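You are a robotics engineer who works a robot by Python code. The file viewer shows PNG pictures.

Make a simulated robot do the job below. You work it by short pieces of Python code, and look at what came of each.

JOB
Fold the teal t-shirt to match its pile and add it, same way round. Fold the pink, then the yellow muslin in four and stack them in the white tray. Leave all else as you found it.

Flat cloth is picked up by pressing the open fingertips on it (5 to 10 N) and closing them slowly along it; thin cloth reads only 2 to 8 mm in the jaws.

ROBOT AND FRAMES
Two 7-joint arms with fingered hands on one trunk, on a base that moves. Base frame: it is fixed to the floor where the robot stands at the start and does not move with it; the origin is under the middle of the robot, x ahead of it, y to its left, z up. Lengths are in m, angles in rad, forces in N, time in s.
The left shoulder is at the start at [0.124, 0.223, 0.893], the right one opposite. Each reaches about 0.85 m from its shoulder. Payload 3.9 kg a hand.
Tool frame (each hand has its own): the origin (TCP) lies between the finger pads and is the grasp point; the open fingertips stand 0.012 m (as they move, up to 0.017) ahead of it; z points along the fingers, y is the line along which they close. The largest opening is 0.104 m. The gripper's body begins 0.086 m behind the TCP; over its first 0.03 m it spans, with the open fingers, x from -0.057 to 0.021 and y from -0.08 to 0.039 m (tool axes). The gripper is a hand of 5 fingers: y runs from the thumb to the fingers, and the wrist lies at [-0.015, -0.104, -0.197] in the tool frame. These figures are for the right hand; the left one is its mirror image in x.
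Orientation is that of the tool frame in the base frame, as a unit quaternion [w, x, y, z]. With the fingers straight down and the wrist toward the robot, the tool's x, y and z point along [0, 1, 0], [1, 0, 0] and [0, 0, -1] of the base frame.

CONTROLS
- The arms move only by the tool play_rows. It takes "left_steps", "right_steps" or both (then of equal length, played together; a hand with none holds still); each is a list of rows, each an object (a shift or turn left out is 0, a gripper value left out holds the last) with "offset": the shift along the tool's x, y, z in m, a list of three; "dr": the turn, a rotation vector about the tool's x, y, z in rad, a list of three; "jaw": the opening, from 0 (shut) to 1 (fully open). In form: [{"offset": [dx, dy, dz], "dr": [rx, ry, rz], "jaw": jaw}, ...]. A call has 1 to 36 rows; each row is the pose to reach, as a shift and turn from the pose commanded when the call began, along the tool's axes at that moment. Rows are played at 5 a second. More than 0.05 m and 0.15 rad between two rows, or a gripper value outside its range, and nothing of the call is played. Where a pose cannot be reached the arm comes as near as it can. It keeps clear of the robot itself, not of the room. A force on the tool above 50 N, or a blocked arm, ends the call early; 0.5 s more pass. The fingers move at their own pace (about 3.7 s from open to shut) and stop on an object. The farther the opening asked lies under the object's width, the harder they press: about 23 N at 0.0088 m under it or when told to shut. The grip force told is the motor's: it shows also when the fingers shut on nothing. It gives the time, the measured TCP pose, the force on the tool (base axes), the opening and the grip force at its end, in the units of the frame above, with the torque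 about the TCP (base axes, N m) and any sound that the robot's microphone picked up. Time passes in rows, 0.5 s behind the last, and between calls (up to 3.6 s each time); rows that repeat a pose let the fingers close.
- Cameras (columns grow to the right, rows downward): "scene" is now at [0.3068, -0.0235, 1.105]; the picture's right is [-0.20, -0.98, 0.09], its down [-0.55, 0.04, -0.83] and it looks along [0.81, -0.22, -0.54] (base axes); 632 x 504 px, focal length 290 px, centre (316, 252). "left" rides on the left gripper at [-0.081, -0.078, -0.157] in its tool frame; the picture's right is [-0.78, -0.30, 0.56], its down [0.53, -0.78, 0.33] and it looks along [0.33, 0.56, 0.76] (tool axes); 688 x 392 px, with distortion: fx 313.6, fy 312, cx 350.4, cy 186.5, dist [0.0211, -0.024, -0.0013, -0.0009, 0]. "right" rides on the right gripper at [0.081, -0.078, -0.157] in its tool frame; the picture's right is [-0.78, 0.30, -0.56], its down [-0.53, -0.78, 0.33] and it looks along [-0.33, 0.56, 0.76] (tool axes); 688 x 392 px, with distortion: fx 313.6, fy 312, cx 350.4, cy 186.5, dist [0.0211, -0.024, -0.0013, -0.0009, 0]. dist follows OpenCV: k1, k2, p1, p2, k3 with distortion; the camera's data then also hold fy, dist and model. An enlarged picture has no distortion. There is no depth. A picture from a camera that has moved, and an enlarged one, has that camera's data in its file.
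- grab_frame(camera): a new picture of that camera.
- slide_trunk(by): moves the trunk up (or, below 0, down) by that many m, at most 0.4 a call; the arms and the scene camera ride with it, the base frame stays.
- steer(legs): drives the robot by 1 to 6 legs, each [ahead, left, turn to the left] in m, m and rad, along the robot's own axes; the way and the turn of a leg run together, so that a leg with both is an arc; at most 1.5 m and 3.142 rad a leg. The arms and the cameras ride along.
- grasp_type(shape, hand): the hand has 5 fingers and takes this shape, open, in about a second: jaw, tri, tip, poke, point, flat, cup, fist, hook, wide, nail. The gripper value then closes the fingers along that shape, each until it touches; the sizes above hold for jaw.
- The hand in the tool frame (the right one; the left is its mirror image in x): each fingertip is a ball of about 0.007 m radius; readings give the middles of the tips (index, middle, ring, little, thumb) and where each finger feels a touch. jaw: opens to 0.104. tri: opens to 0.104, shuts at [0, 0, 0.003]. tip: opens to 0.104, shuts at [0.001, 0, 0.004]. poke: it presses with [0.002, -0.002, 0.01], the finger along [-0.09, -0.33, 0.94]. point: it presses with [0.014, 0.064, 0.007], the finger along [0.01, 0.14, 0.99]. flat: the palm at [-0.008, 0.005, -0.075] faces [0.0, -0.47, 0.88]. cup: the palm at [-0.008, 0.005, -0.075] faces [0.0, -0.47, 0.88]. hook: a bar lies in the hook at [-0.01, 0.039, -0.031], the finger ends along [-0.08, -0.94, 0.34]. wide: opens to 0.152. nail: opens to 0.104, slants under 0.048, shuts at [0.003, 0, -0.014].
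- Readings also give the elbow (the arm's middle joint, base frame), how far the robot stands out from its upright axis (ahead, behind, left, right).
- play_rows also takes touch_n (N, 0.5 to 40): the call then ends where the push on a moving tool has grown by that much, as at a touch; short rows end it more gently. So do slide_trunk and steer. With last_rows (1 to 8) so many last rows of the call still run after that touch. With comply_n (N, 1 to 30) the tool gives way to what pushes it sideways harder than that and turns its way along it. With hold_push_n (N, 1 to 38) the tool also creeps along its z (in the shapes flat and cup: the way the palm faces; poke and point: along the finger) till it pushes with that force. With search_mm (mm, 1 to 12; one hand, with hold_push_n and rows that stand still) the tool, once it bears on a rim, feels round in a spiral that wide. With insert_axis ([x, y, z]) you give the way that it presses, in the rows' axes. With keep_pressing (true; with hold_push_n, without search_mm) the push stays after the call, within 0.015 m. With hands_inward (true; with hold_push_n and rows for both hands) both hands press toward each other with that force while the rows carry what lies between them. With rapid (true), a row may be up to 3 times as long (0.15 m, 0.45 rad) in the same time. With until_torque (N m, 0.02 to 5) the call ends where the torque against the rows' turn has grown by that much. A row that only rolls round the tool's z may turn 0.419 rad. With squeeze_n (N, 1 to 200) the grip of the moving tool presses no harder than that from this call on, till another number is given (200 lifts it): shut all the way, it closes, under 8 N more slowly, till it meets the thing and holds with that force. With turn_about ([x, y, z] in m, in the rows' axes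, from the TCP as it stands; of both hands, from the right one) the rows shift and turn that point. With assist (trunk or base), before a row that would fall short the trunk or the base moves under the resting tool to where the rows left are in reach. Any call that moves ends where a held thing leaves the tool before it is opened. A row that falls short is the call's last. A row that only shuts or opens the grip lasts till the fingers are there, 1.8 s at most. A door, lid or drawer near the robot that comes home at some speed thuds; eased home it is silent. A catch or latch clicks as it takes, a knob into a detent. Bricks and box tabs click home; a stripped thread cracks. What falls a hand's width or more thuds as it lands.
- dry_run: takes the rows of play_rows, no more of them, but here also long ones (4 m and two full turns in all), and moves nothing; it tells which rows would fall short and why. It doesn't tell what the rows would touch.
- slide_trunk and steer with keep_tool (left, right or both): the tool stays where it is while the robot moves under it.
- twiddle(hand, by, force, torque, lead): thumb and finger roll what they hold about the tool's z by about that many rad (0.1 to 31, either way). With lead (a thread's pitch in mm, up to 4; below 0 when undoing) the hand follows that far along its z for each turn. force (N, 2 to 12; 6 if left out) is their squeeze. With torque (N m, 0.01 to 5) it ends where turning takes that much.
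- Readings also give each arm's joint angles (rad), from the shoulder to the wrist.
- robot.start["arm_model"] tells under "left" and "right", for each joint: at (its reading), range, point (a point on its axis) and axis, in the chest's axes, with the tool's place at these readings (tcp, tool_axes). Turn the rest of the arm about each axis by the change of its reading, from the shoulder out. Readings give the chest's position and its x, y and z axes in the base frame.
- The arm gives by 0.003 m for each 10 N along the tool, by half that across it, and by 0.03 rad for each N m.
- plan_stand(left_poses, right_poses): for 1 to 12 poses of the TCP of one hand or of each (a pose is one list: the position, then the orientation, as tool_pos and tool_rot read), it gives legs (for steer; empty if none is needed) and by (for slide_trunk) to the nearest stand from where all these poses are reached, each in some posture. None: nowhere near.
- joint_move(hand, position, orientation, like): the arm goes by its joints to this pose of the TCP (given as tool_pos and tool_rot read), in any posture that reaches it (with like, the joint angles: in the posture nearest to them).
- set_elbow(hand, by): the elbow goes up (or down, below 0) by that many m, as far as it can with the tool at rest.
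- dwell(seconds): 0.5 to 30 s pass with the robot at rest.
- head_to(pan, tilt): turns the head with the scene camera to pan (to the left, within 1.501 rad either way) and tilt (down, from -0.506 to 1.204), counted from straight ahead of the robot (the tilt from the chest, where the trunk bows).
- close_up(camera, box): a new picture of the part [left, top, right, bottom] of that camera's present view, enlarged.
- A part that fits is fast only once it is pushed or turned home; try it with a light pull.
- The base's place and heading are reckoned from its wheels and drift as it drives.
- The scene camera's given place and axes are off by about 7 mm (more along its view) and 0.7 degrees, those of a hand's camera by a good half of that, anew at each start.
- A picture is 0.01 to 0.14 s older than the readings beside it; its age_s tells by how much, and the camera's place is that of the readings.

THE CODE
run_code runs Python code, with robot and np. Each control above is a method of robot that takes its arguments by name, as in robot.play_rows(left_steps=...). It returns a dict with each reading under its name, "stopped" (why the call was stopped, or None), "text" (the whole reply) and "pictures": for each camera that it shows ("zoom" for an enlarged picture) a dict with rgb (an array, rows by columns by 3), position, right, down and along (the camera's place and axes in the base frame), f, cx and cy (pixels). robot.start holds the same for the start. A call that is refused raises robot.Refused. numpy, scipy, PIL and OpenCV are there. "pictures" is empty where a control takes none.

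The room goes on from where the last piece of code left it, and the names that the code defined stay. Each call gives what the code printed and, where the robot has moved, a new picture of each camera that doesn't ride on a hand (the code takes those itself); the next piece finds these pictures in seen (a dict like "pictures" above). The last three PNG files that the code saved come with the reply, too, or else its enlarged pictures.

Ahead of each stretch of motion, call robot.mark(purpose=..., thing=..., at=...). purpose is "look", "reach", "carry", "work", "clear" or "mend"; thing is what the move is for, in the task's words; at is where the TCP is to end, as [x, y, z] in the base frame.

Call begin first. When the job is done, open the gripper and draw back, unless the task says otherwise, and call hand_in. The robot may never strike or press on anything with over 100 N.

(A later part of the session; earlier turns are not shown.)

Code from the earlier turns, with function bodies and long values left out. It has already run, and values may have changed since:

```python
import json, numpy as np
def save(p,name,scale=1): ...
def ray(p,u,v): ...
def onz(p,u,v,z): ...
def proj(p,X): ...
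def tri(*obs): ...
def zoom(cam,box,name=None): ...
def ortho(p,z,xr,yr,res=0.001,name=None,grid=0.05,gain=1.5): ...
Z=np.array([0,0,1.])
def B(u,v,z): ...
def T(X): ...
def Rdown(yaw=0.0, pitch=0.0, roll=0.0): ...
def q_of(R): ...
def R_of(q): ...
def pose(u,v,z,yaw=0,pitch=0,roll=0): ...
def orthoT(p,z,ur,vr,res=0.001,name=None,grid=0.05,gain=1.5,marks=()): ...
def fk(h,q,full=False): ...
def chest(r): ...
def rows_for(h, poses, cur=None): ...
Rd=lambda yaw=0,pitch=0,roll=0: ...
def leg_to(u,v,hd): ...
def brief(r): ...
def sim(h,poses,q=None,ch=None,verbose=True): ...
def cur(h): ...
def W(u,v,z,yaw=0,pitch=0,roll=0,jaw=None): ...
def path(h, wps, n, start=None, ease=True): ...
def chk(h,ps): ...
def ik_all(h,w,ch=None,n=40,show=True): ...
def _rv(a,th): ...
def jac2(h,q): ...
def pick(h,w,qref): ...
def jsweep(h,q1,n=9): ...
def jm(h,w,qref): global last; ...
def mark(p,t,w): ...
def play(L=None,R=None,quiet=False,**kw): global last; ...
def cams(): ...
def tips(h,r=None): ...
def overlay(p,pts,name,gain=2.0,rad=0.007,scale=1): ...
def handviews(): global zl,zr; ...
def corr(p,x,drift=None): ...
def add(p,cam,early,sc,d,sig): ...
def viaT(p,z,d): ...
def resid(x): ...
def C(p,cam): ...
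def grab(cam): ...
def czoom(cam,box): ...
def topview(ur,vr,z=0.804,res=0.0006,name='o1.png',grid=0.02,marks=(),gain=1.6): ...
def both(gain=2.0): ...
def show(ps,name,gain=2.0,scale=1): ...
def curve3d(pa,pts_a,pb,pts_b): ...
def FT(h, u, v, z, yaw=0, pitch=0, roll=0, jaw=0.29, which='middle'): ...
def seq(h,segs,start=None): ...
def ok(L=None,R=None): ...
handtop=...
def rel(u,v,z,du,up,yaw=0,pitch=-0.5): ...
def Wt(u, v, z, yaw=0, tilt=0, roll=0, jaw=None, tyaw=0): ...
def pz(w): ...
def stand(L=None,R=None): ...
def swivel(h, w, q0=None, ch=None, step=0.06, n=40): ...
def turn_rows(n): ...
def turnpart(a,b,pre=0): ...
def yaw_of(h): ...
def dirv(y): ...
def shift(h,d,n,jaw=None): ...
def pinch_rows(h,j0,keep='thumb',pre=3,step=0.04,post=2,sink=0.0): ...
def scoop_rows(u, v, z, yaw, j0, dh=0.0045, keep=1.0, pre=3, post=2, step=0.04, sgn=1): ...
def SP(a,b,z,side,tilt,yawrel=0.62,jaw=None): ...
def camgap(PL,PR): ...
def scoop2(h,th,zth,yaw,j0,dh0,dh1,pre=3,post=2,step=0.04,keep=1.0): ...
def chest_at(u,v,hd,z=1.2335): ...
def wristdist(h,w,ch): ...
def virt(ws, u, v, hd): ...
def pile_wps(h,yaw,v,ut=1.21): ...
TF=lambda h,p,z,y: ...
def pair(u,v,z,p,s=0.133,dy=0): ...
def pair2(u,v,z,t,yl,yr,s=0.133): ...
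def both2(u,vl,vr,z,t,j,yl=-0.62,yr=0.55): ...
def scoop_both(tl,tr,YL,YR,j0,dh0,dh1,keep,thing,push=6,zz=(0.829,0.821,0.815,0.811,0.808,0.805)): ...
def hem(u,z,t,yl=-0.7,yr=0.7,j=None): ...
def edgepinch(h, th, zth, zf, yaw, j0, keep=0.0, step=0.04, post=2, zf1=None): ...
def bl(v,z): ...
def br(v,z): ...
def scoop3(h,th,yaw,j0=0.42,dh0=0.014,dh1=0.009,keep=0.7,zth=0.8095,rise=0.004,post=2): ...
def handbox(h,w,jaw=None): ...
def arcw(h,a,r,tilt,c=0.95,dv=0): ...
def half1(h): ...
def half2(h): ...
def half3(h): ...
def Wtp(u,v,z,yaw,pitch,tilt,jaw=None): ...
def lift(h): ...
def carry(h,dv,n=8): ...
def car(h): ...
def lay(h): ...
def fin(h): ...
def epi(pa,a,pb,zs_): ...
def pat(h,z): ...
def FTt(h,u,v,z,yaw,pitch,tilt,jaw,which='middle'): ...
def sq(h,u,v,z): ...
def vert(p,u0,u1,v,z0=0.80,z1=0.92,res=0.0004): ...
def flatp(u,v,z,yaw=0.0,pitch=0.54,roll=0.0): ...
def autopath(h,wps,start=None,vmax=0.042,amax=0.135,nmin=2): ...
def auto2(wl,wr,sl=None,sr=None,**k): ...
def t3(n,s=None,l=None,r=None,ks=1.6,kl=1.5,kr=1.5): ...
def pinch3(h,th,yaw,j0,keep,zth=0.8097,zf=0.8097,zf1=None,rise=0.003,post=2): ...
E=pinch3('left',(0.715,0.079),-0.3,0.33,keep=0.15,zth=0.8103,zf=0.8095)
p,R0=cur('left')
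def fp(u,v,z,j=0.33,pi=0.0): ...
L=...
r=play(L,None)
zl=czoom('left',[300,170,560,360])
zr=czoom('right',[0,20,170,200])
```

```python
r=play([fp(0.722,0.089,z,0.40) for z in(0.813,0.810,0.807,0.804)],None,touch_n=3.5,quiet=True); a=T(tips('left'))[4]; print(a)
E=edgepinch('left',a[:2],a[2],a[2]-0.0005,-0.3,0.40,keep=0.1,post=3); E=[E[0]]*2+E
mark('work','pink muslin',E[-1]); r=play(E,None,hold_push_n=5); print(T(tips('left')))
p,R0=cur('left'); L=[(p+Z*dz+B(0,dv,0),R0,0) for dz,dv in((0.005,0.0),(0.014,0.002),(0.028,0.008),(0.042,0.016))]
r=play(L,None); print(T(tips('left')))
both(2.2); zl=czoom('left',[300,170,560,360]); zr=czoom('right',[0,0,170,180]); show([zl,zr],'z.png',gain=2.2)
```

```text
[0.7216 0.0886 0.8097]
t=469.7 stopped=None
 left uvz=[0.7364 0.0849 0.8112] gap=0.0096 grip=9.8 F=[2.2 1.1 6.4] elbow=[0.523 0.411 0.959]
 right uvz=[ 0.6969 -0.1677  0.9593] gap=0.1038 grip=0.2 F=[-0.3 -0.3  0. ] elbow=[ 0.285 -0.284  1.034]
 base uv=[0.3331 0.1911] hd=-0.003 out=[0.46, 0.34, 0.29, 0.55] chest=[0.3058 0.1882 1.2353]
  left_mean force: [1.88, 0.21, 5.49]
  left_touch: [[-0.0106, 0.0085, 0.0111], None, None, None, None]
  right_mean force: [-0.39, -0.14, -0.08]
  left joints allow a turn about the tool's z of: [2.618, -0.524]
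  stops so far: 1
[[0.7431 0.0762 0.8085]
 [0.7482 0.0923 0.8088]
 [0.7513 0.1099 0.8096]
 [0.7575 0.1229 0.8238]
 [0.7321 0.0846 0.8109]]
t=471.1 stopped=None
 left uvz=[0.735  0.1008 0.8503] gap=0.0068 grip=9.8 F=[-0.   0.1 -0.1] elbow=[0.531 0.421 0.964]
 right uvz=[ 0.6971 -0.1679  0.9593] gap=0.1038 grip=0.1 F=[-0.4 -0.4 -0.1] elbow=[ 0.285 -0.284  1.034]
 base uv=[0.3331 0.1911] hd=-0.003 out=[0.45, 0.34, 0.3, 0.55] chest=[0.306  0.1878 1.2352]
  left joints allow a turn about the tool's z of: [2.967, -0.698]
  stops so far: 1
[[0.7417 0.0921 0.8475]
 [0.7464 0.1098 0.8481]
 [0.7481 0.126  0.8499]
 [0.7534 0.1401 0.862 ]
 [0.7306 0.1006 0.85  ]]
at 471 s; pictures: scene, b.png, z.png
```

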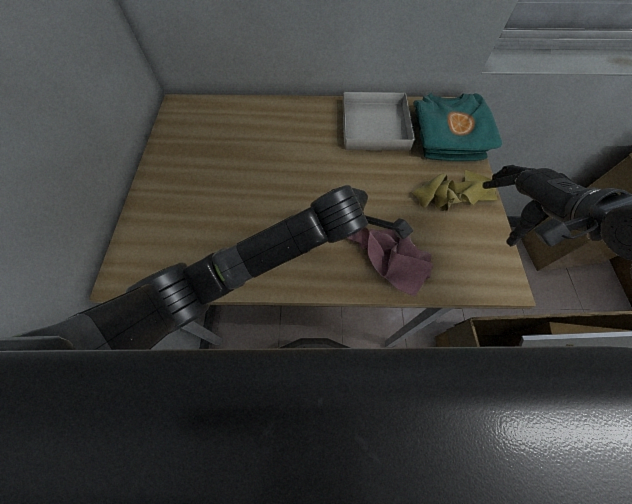

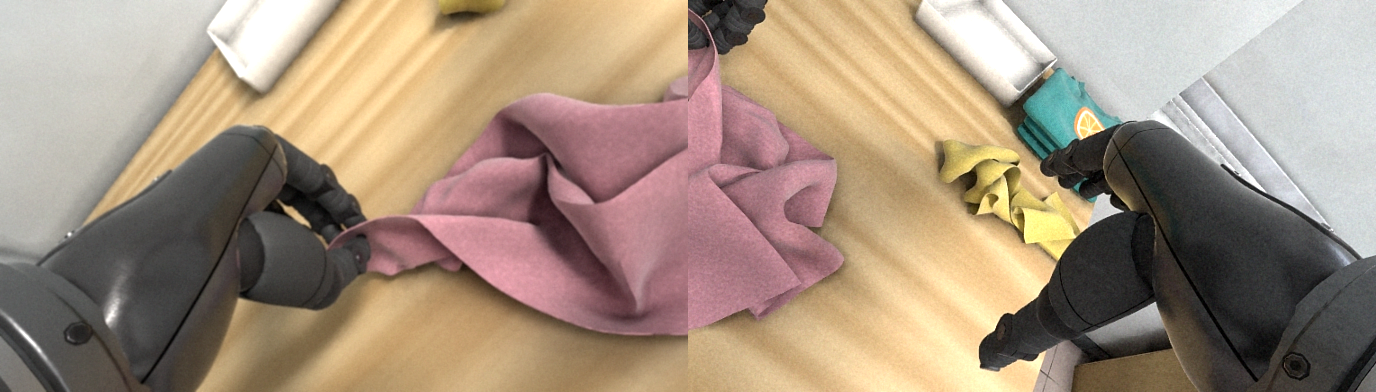

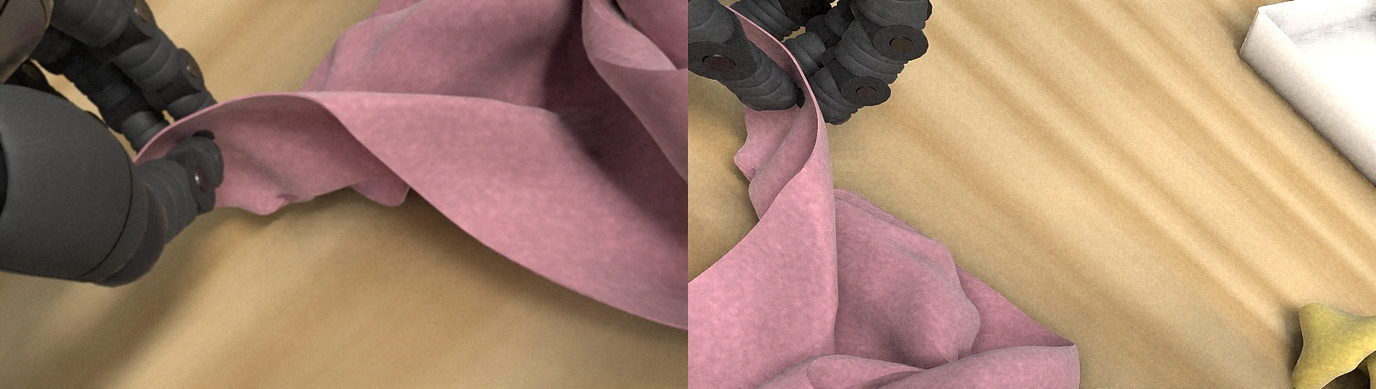

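```python
for yaw in(0.1,0.4):
    d=dirv(yaw); th=np.array([0.584,-0.035])-0.013*d
    SR=scoop3('right',th,yaw,j0=0.40,dh0=0.004,dh1=0.005,keep=0.8,zth=0.809,rise=0)
    L,R=auto2([W(0.72,0.15,0.865,-0.3,0),W(0.70,0.185,0.865,-0.35,0)],[W(0.64,-0.09,0.90,yaw*0.7,0.1,jaw=0.5),(SR[0][0]+Z*0.028,SR[0][1],0.40)],vmax=0.035)
    print(yaw,len(R),ok(L+[L[-1]]*len(SR),R+SR),camgap(L,R).min(1)); o=sim('right',R+SR); print(min(handbox('right',w)[-2,0] for w in SR))
```

```text
0.1 9 True [0.134 0.242]
right maxerr 0.0002 elbow max v -0.165 min z 0.974 wrist max v -0.060 end elbow [ 0.179 -0.165  0.982] q [-0.64  0.42 -0.11  2.33 -0.05 -0.75  0.39]
0.49018985659188197
0.4 9 True [0.162 0.238]
right maxerr 0.0002 elbow max v -0.212 min z 0.991 wrist max v -0.089 end elbow [ 0.198 -0.212  1.   ] q [-0.62  0.58 -0.07  2.29  0.39 -0.65  0.03]
0.47310398114386704
at 471 s; pictures: scene
```

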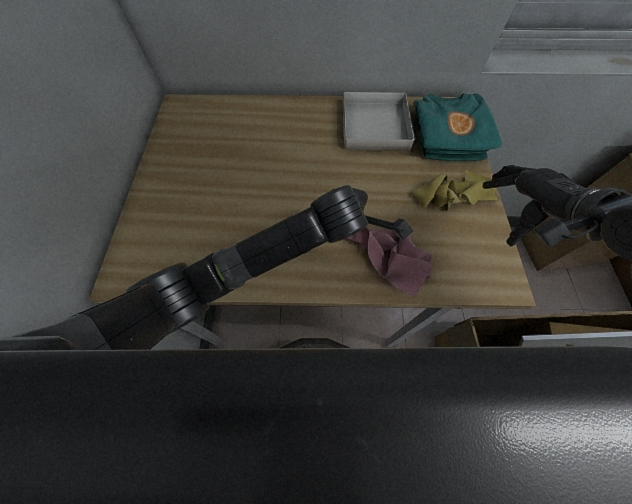

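```python
yaw=0.2; d=dirv(yaw); th=np.array([0.584,-0.035])-0.013*d
SR=scoop3('right',th,yaw,j0=0.40,dh0=0.004,dh1=0.005,keep=0.8,zth=0.809,rise=0)
L,R=auto2([W(0.72,0.15,0.865,-0.3,0),W(0.70,0.18,0.865,-0.35,0)],[W(0.64,-0.09,0.90,yaw*0.7,0.1,jaw=0.5),(SR[0][0]+Z*0.032,SR[0][1],0.40)],vmax=0.035)
mark('reach','pink muslin',SR[0]); r=play(L,R)
im=handtop('right',z=0.803,name='o1.png'); both(2.2)
```

```text
t=474.1 stopped=None
 left uvz=[0.7003 0.1798 0.8645] gap=0.0068 grip=10.3 F=[-0.1  0.2  0.2] elbow=[0.508 0.499 0.963]
 right uvz=[ 0.6003 -0.0313  0.846 ] gap=0.0416 grip=0.0 F=[-0.3 -0.1 -0.1] elbow=[ 0.219 -0.196  0.981]
 base uv=[0.3331 0.1911] hd=-0.003 out=[0.42, 0.34, 0.38, 0.46] chest=[0.3054 0.1892 1.2353]
  left joints allow a turn about the tool's z of: [4.014, -0.873]
  right joints allow a turn about the tool's z of: [0.873, -5.061]
  stops so far: 1
at 474 s; pictures: scene, o1.png, b.png
```

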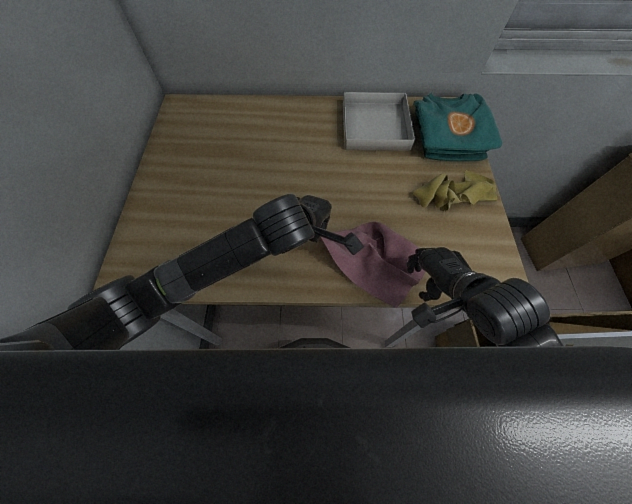

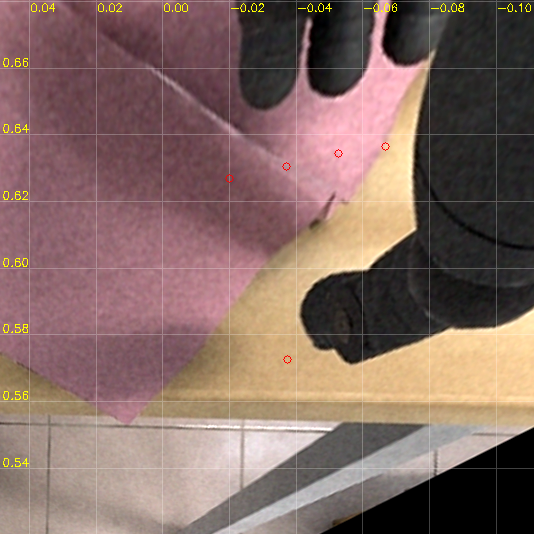

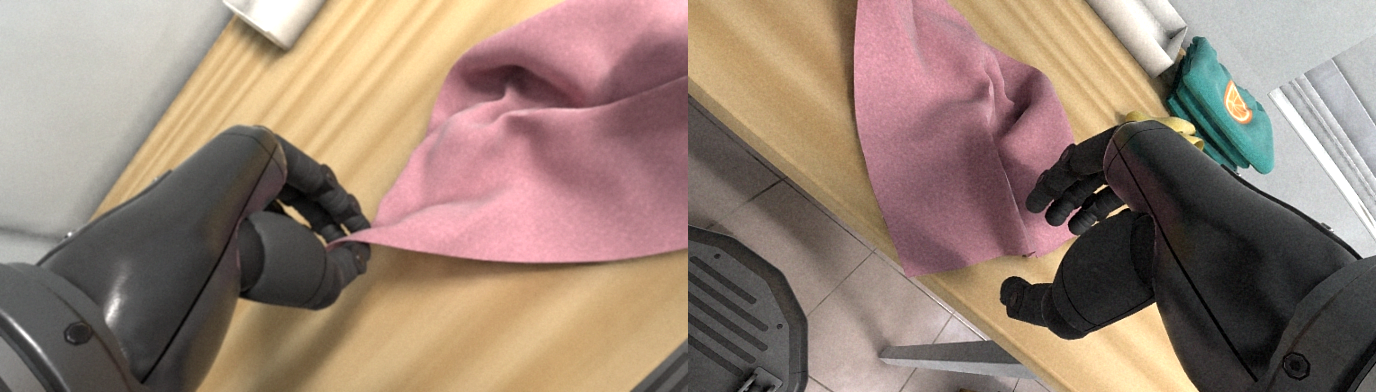

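```python
p,R0=cur('right')
L,R=auto2([W(0.785,0.215,0.865,-0.45,0)],[(B(0.625,0.035,0.856),Rdown(0.35,0.07),0.40)],vmax=0.025)
print(ok(L,R),camgap(L,R).min(1))
mark('work','pink muslin',L[-1]); r=play(L,R)
im=handtop('right',z=0.803,name='o1.png'); both(2.2)
```

```text
True [0.146 0.234]
t=475.8 stopped=None
 left uvz=[0.7857 0.2158 0.8653] gap=0.0068 grip=9.5 F=[-0.4  0.1  0.4] elbow=[0.537 0.522 0.992]
 right uvz=[0.6251 0.0361 0.8559] gap=0.0416 grip=0.0 F=[-0.1 -0.  -0.1] elbow=[ 0.278 -0.171  0.946]
 base uv=[0.3331 0.1911] hd=-0.003 out=[0.5, 0.34, 0.4, 0.43] chest=[0.3061 0.1898 1.2353]
  left joints allow a turn about the tool's z of: [3.316, -1.222]
  right joints allow a turn about the tool's z of: [0.698, -5.061]
  stops so far: 1
at 476 s; pictures: scene, o1.png, b.png
```

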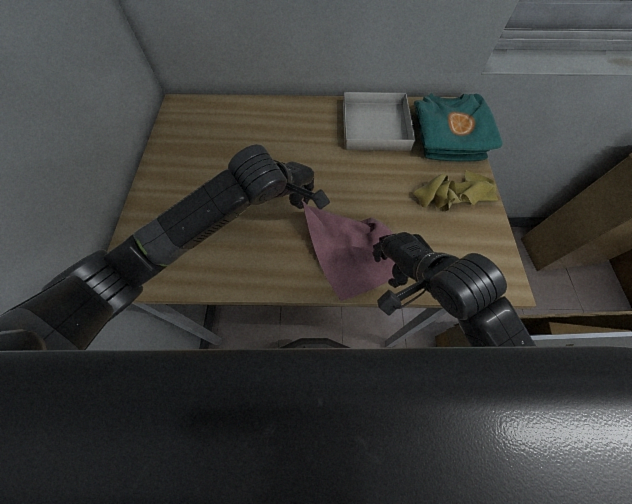

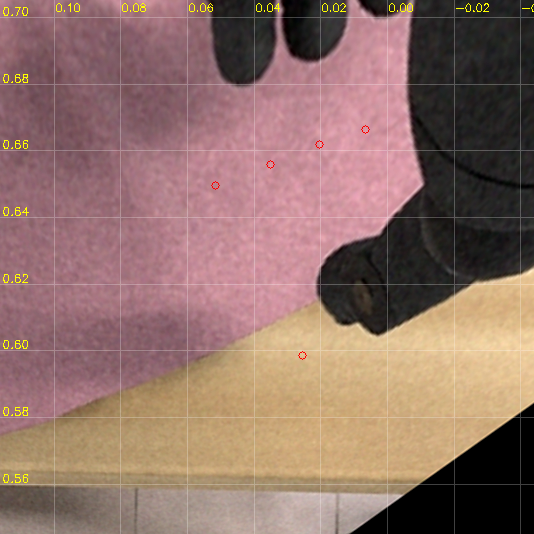

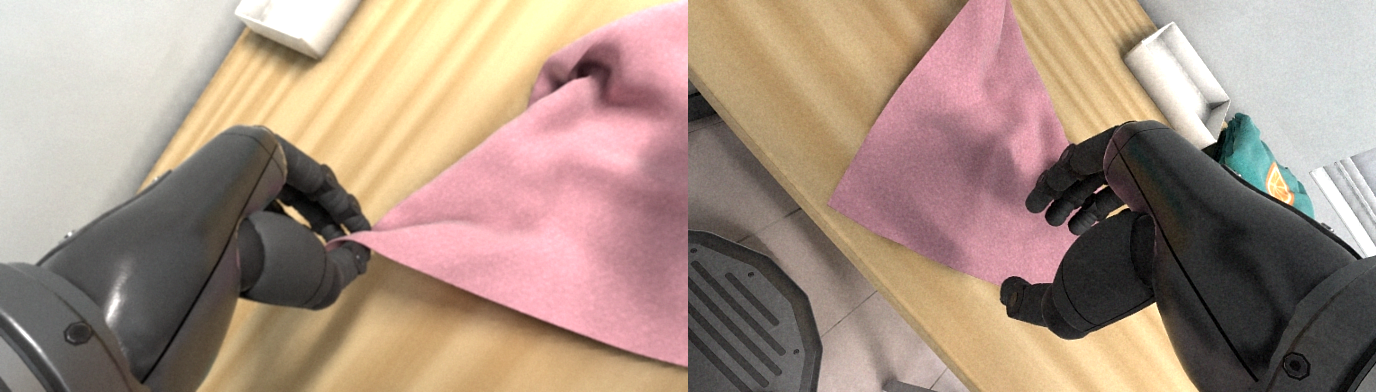

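```python
zz=topview((0.54,0.90),(-0.12,0.30),z=0.803,res=0.0005,gain=2.0)
pr=grab('right'); print(T(onz(pr,828-688,204,0.803)))
```

```text
[0.5713 0.1305 0.803 ]
at 476 s; pictures: o1.png
```

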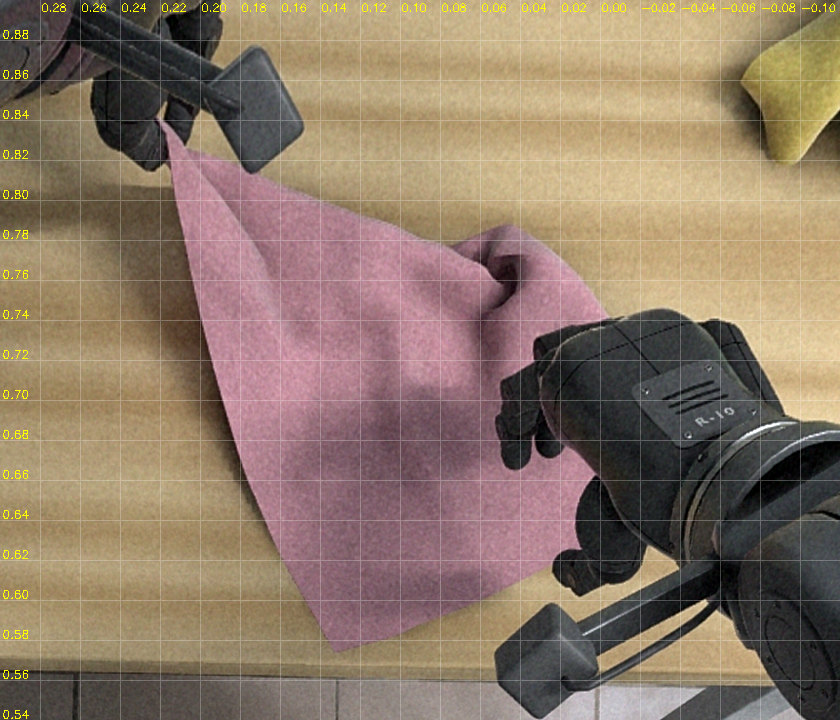

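```python
for Apos,yaw in[((0.615,0.175),0.0),((0.615,0.175),0.2),((0.605,0.165),-0.15)]:
    d=dirv(yaw); th=np.array(Apos)-0.013*d
    SR=scoop3('right',th,yaw,j0=0.40,dh0=0.003,dh1=0.003,keep=0.8,zth=0.809,rise=0)
    L,R=auto2([W(0.83,0.26,0.865,-0.5,0)],[(SR[0][0]+Z*0.028,SR[0][1],0.40)],vmax=0.035)
    print(yaw,len(R),ok(L+[L[-1]]*len(SR),R+SR),camgap(L,R).min(1)); o=sim('right',R+SR); print(handbox('right',SR[0])[-2:])
    print(' from 0.26:',ok(None,virt(R+SR,0.26,0.19,0)[-12:]))
```

```text
0.0 6 True [0.177 0.218]
right maxerr 0.0001 elbow max v 0.005 min z 0.913 wrist max v 0.160 end elbow [ 0.275 -0.013  0.915] q [-0.25 -0.02 -0.7   2.09 -0.65 -1.23  0.62]
[[0.5444 0.256  0.9662]
 [0.5163 0.16   1.0047]]
 from 0.26: True
0.2 6 True [0.185 0.217]
right maxerr 0.0003 elbow max v -0.024 min z 0.910 wrist max v 0.141 end elbow [ 0.286 -0.04   0.912] q [-0.22  0.06 -0.69  2.12 -0.45 -1.18  0.47]
[[0.5297 0.2404 0.9662]
 [0.5213 0.1407 1.0047]]
 from 0.26: True
-0.15 6 True [0.176 0.231]
right maxerr 0.0002 elbow max v 0.019 min z 0.916 wrist max v 0.166 end elbow [0.257 0.    0.92 ] q [-0.31 -0.06 -0.69  2.09 -0.78 -1.26  0.73]
[[0.5473 0.2556 0.9662]
 [0.5052 0.1649 1.0047]]
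 from 0.26: True
at 476 s; pictures: scene
```

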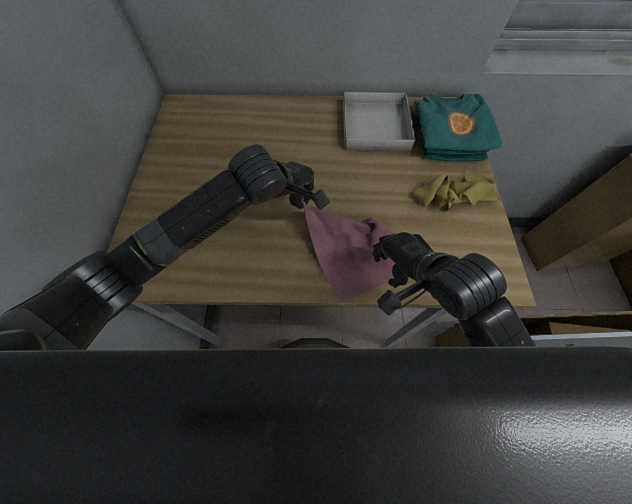

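```python
robot.mark(purpose='reach',thing='pink muslin',at=[float(a) for a in B(0.63,0.175,0.815)])
r=robot.set_elbow(hand='right',by=0.08); last=r; print(T(r['right_elbow']))
yaw=0.05; d=dirv(yaw); th=np.array((0.615,0.175))-0.013*d
SR=scoop3('right',th,yaw,j0=0.40,dh0=0.003,dh1=0.003,keep=0.8,zth=0.809,rise=0)
L,R=auto2([W(0.83,0.26,0.865,-0.5,0)],[(SR[0][0]+Z*0.032,SR[0][1],0.40)],vmax=0.03)
o=sim('right',R+SR); o=sim('left',L)
if ok(L,R): r=play(L,R)
im=handtop('right',z=0.803,name='o1.png'); both(2.2)
```

```text
[ 0.3716 -0.2823  1.024 ]
right maxerr 0.0002 elbow max v -0.099 min z 0.919 wrist max v 0.155 end elbow [ 0.389 -0.113  0.92 ] q [ 0.12  0.3  -1.07  2.09 -0.45 -1.47  1.03]
left maxerr 0.0002 elbow max v 0.545 min z 0.993 wrist max v 0.323 end elbow [0.545 0.545 1.012] q [ 0.7   0.46 -0.9   1.7   0.57 -1.19  0.41]
t=479.8 stopped=None
 left uvz=[0.8285 0.2598 0.8654] gap=0.0068 grip=9.7 F=[-0.6  0.2  0.2] elbow=[0.546 0.548 1.013]
 right uvz=[0.6296 0.1767 0.8445] gap=0.0416 grip=0.0 F=[-0.2 -0.   0. ] elbow=[ 0.399 -0.098  0.919]
 base uv=[0.3331 0.1911] hd=-0.003 out=[0.55, 0.33, 0.44, 0.36] chest=[0.3066 0.1908 1.2361]
  left joints allow a turn about the tool's z of: [2.443, -1.571]
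  right joints allow a turn about the tool's z of: [0.698, -4.887]
  stops so far: 1
at 480 s; pictures: scene, o1.png, b.png
```

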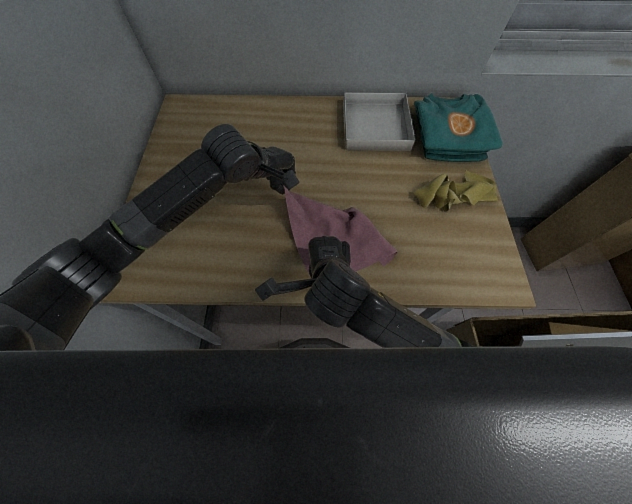

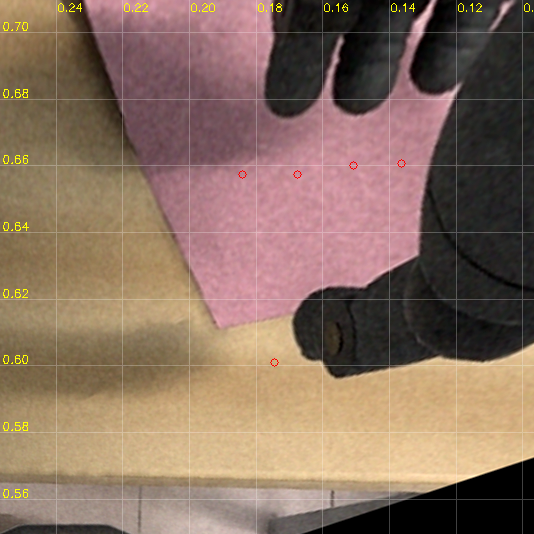

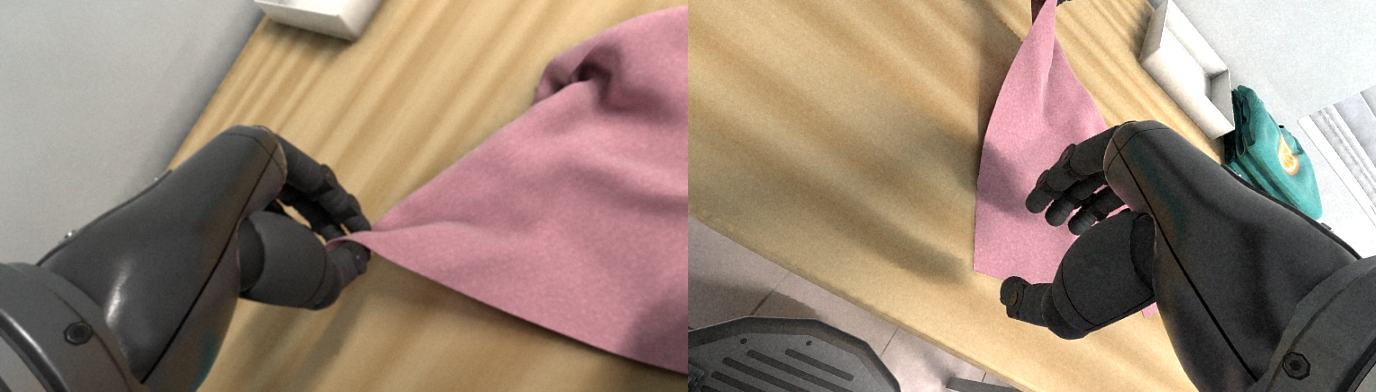

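```python
def press_pinch(h,th,yaw,j0,keep,thing,dz=0.0,push=5,sq=10,hover=0.02,go=True):
    w=lambda z: FT(h,th[0],th[1],z,yaw=yaw,pitch=np.arcsin((dz+0.001)/(0.015+0.104*j0)),jaw=j0,which='thumb')
    P=autopath(h,[w(0.810+hover),w(0.816)],vmax=0.025); kw=lambda X: (X,None) if h=='left' else (None,X)
    if not ok(*kw(P+[w(0.809)])): return
    mark('reach',thing,w(0.81)); play(*kw(P),quiet=True)
    r=play(*kw([w(z) for z in(0.812,0.809,0.806,0.803)]),touch_n=3.5,quiet=True); a=T(tips(h))[4]; print('thumb',a,r['stopped'] is not None)
    E=edgepinch(h,a[:2],a[2],a[2]+dz,yaw,j0,keep=keep,post=2); E=[E[0]]*2+E
    mark('work',thing,E[-1]); r=play(*kw(E),hold_push_n=push,squeeze_n=sq); print(T(tips(h))[[0,1,4]]); return r
r=press_pinch('right',(0.600,0.190),-0.25,0.38,0.9,'pink muslin',dz=0.001)
p,R0=cur('right'); R=[(p+Z*dz,R0,0) for dz in(0.005,0.015,0.03,0.045)]
r=play(None,R); both(2.2)
```

```text
thumb [0.6002 0.1907 0.8091] True
t=485.6 stopped=None
 left uvz=[0.8284 0.2594 0.8654] gap=0.0068 grip=9.9 F=[-0.4  0.1  0.1] elbow=[0.547 0.547 1.013]
 right uvz=[0.64   0.1801 0.8102] gap=0.0132 grip=10.0 F=[-1.5 -0.3  6.1] elbow=[ 0.381 -0.063  0.911]
 base uv=[0.3331 0.1911] hd=-0.003 out=[0.55, 0.34, 0.44, 0.33] chest=[0.306  0.191  1.2356]
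  left_mean force: [-0.35, 0.24, 0.04]
  right_mean force: [-1.17, -0.1, 4.76]
  right_touch: [None, None, None, None, [0.0051, -0.006, 0.0093]]
  right joints allow a turn about the tool's z of: [0.349, -5.411]
  stops so far: 1
[[0.6513 0.1837 0.8095]
 [0.6488 0.1677 0.8101]
 [0.6362 0.1822 0.8101]]
t=486.9 stopped=None
 left uvz=[0.8289 0.2595 0.8652] gap=0.0068 grip=10.3 F=[-0.4  0.2  0. ] elbow=[0.548 0.547 1.013]
 right uvz=[0.6404 0.1804 0.853 ] gap=0.0084 grip=9.5 F=[-0.2 -0.1 -0.2] elbow=[ 0.39  -0.049  0.911]
 base uv=[0.3331 0.1911] hd=-0.003 out=[0.55, 0.34, 0.44, 0.32] chest=[0.3067 0.1911 1.2355]
  right joints allow a turn about the tool's z of: [0.349, -5.236]
  stops so far: 1
at 487 s; pictures: scene, b.png
```

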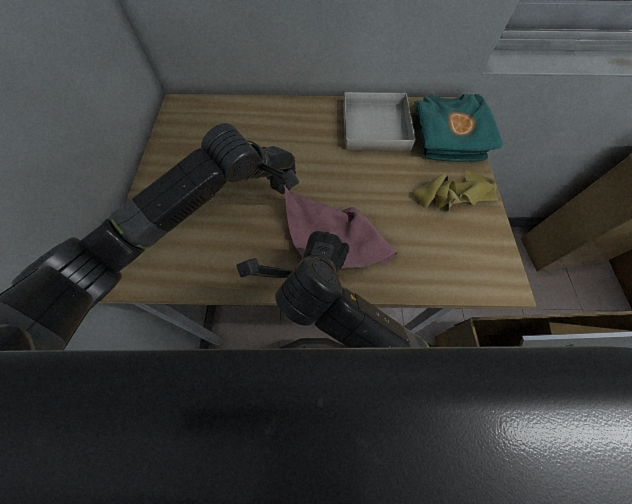

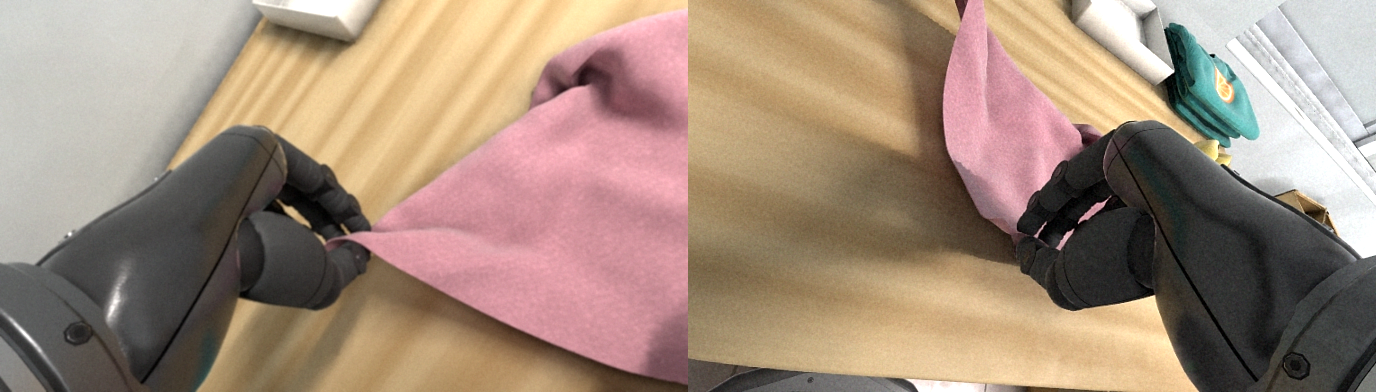

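```python
L,R=auto2([Wt(0.84,0.31,0.95,-0.4,0.1),Wt(0.86,0.352,1.09,-0.35,0.35)],[Wt(0.73,0.14,0.95,0.1,0.1),Wt(0.86,0.138,1.09,0.35,0.35)],vmax=0.04)
print(len(L),camgap(L,R)); o=sim('left',L); print([round(float(x[1][1]),3) for x in o]); o=sim('right',R); print(ok(L,R))
```

```text
13 [[0.154 0.144 0.131 0.119 0.109 0.103 0.1   0.1   0.103 0.107 0.109 0.111 0.112]
 [0.203 0.201 0.2   0.201 0.203 0.204 0.206 0.209 0.212 0.214 0.214 0.214 0.214]]
left maxerr 0.0002 elbow max v 0.614 min z 1.015 wrist max v 0.402 end elbow [0.558 0.614 1.084] q [ 0.9   0.69 -0.68  2.05  0.61 -1.38  0.51]
[0.552, 0.558, 0.565, 0.572, 0.58, 0.588, 0.596, 0.603, 0.607, 0.611, 0.612, 0.613, 0.614]
right maxerr 0.0002 elbow max v -0.053 min z 0.913 wrist max v 0.187 end elbow [ 0.588 -0.083  1.022] q [ 0.81  0.19 -0.57  1.98  0.24 -1.61  0.34]
True
at 487 s; pictures: scene
```

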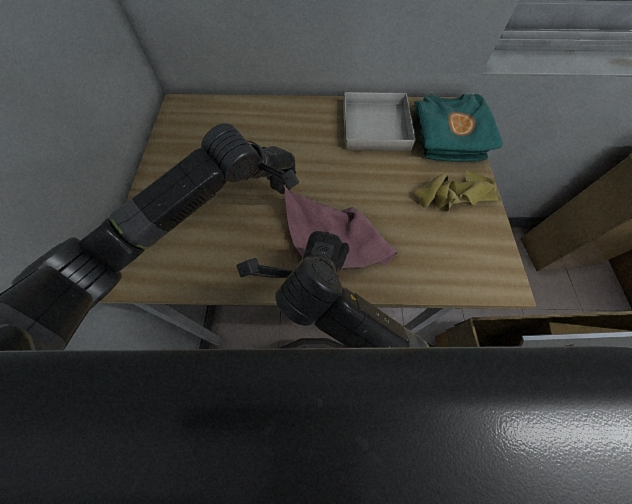

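```python
robot.mark(purpose='work',thing='pink muslin',at=[float(a) for a in B(0.86,0.138,1.09)])
r=robot.set_elbow(hand='left',by=-0.04); last=r; print(T(r['left_elbow']))
L,R=auto2([Wt(0.84,0.305,0.95,-0.42,0.1),Wt(0.86,0.347,1.09,-0.38,0.35)],[Wt(0.73,0.135,0.95,0.15,0.1),Wt(0.86,0.133,1.09,0.38,0.35)],vmax=0.04)
o=sim('left',L)
if ok(L,R) and max(x[1][1] for x in o)<0.59: r=play(L,R)
zs=czoom('scene',[170,90,450,330]); show([zs],'s.png',gain=2.2,scale=1.4); both(2.2)
```

```text
[0.5185 0.5028 0.971 ]
left maxerr 0.0002 elbow max v 0.556 min z 0.972 wrist max v 0.400 end elbow [0.559 0.556 1.03 ] q [ 0.75  0.47 -0.42  2.05  0.51 -1.52  0.25]
t=491.8 stopped=None
 left uvz=[0.8612 0.3465 1.0896] gap=0.0030 grip=10.3 F=[-0.2  0.3  0. ] elbow=[0.56  0.555 1.031]
 right uvz=[0.8601 0.1329 1.0897] gap=0.0082 grip=9.9 F=[-0.2 -0.4 -0.1] elbow=[ 0.589 -0.094  1.024]
 base uv=[0.3331 0.1911] hd=-0.003 out=[0.57, 0.33, 0.44, 0.35] chest=[0.3081 0.1909 1.2357]
  left joints allow a turn about the tool's z of: [3.491, -1.571]
  right joints allow a turn about the tool's z of: [1.222, -3.665]
  stops so far: 1
at 493 s; pictures: scene, s.png, b.png
```

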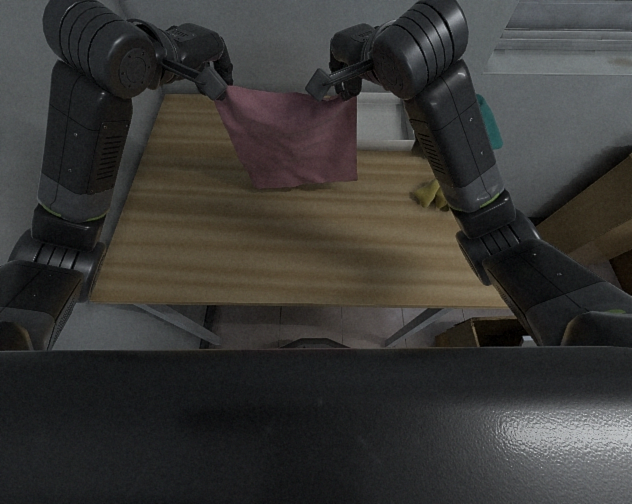

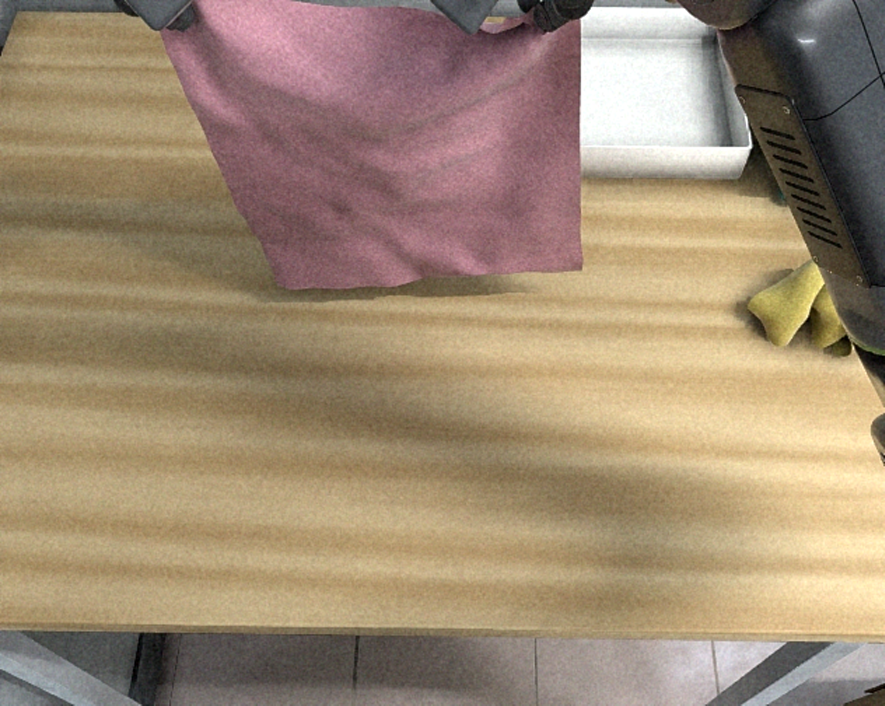

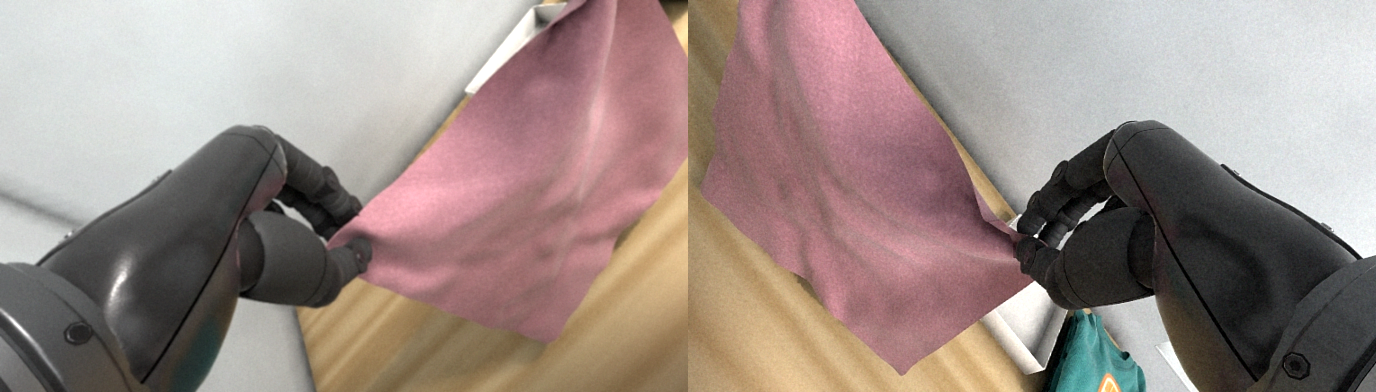

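```python
pl=grab('left'); pr=grab('right'); k=1/1.4
X,e=tri((pl,553,342),(zs,279*k,287*k)); print('LB',T(X),e)
X,e=tri((pr,900-688,374),(zs,583*k,269*k)); print('RB',T(X),e)
print(T(tips('left'))[[0,1,4]],T(tips('right'))[[0,1,4]])
z1=czoom('left',[310,190,420,280]); z2=czoom('right',[270,190,380,280]); show([z1,z2],'z.png',gain=2.4)
```

```text
LB [0.8412 0.3327 0.8577] [0.0008, 0.0008]
RB [0.8656 0.081  0.8484] [0.0, 0.0]
[[0.8671 0.3369 1.0878]
 [0.871  0.3538 1.0902]
 [0.8568 0.347  1.0873]] [[0.8665 0.1412 1.0891]
 [0.8732 0.1256 1.0909]
 [0.856  0.1323 1.0869]]
at 493 s; pictures: z.png
```

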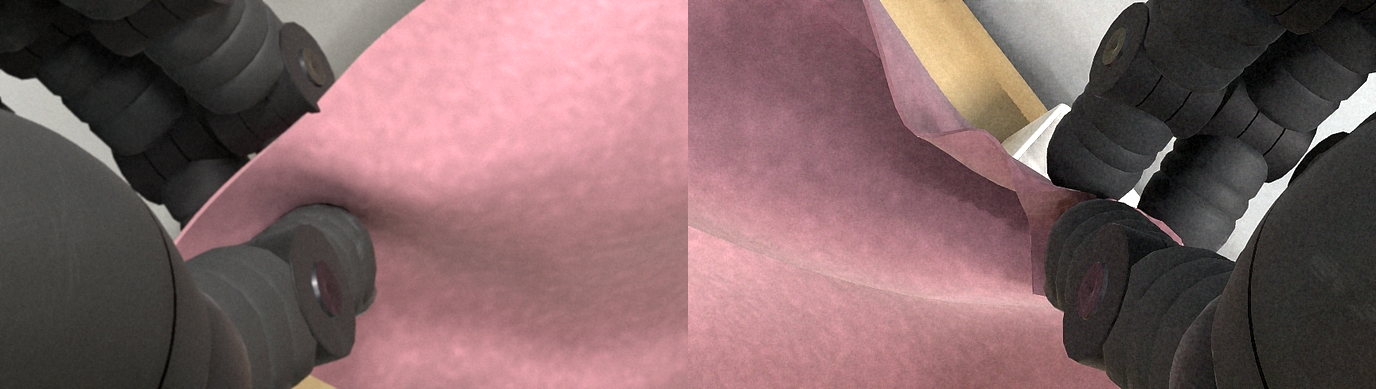

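```python
def drape(h,v):
    y=-0.38 if h=='left' else 0.38
    return [Wt(0.925,v,1.085,y,0.35),Wt(0.935,v,1.05,y,0.35),Wt(0.895,v,1.005,y,0.35),Wt(0.80,v,0.92,y,0.33),Wt(0.69,v,0.835,y,0.3)]
L,R=auto2(drape('left',0.362),drape('right',0.143),vmax=0.034)
print(len(L),camgap(L,R).min(1)); o=sim('left',L); print([round(float(x[1][1]),3) for x in o]); o=sim('right',R)
if ok(L,R) and max(x[1][1] for x in sim('left',L,verbose=False))<0.59:
    mark('work','pink muslin',R[-1]); r=play(L,R)
zz=topview((0.60,1.02),(0.02,0.46),z=0.803,res=0.0005,gain=2.0); both(2.2)
```

```text
20 [0.12  0.215]
left maxerr 0.0003 elbow max v 0.594 min z 0.959 wrist max v 0.415 end elbow [0.302 0.594 0.963] q [-0.22  0.6  -0.41  2.24  0.04 -0.89  0.36]
[0.554, 0.553, 0.551, 0.548, 0.547, 0.545, 0.548, 0.556, 0.564, 0.57, 0.577, 0.582, 0.586, 0.589, 0.591, 0.593, 0.593, 0.594, 0.594, 0.594]
right maxerr 0.0003 elbow max v -0.076 min z 0.927 wrist max v 0.090 end elbow [ 0.363 -0.142  0.927] q [ 0.02  0.39 -0.81  2.16 -0.28 -1.12  0.56]
at 493 s; pictures: scene, o1.png, b.png
```

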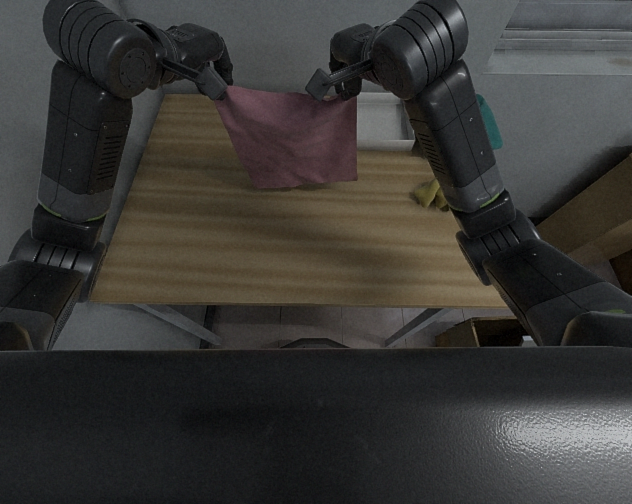

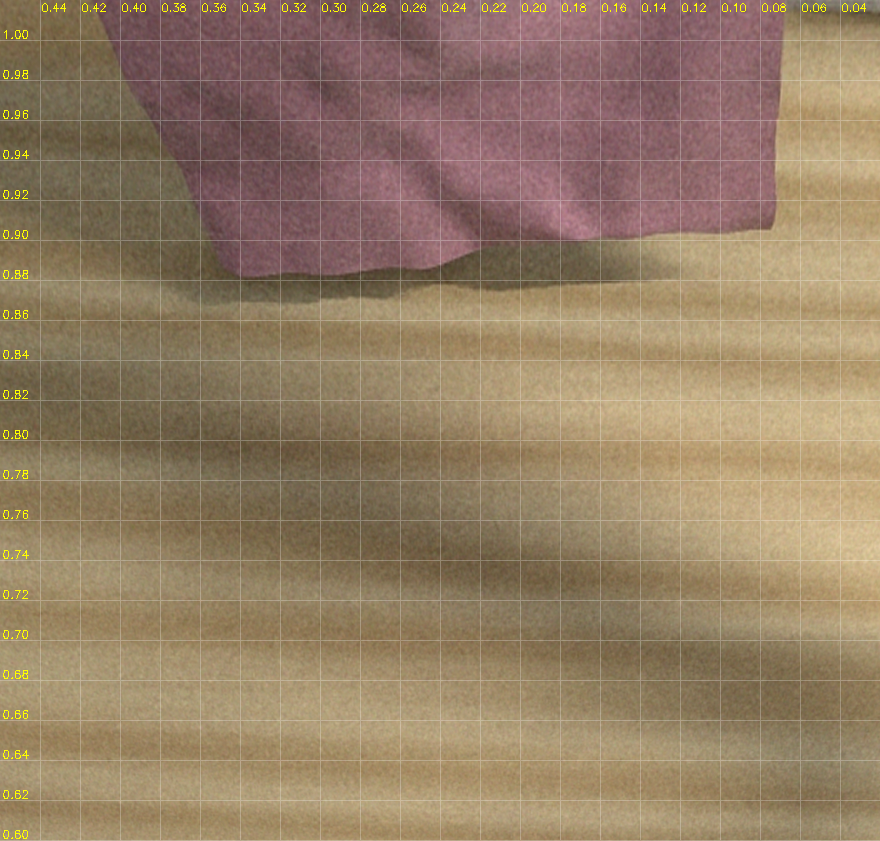

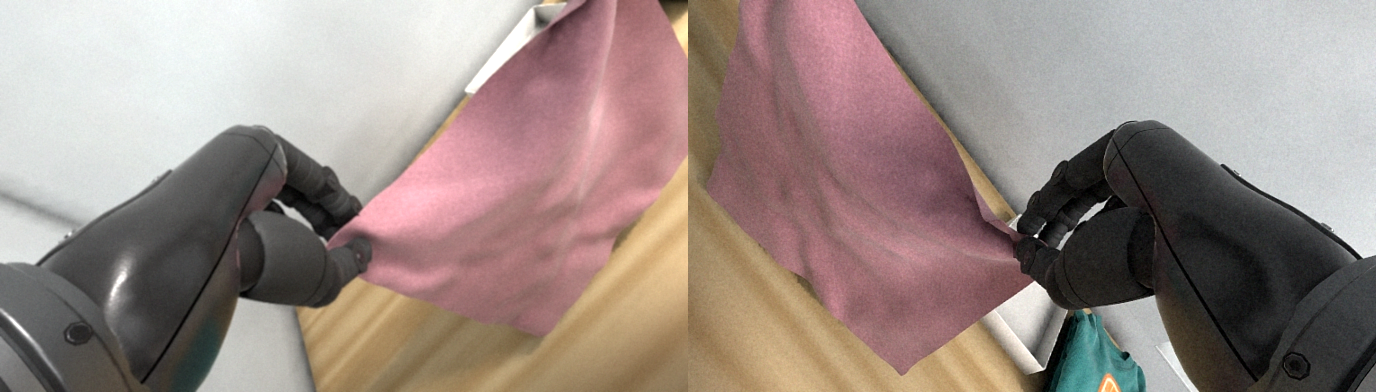

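```python
L,R=auto2(drape('left',0.345),drape('right',0.126),vmax=0.034)
o=sim('left',L)
if ok(L,R) and max(x[1][1] for x in o)<0.592:
    mark('work','pink muslin',R[-1]); r=play(L,R)
zz=topview((0.60,1.02),(0.02,0.46),z=0.803,res=0.0005,gain=2.0); both(2.2)
```

```text
left maxerr 0.0003 elbow max v 0.588 min z 0.955 wrist max v 0.399 end elbow [0.312 0.588 0.958] q [-0.18  0.58 -0.47  2.24 -0.02 -0.92  0.4 ]
t=497.8 stopped=None
 left uvz=[0.6902 0.3457 0.8354] gap=0.0030 grip=9.7 F=[-0.1  0.4  0.3] elbow=[0.309 0.585 0.959]
 right uvz=[0.6886 0.1257 0.8358] gap=0.0082 grip=9.8 F=[-0.2 -0.3 -0.4] elbow=[ 0.362 -0.16   0.934]
 base uv=[0.3331 0.1911] hd=-0.003 out=[0.4, 0.34, 0.47, 0.42] chest=[0.3052 0.1907 1.2355]
  left joints allow a turn about the tool's z of: [5.061, -0.873]
  right joints allow a turn about the tool's z of: [0.698, -5.061]
  stops so far: 1
at 498 s; pictures: scene, o1.png, b.png
```

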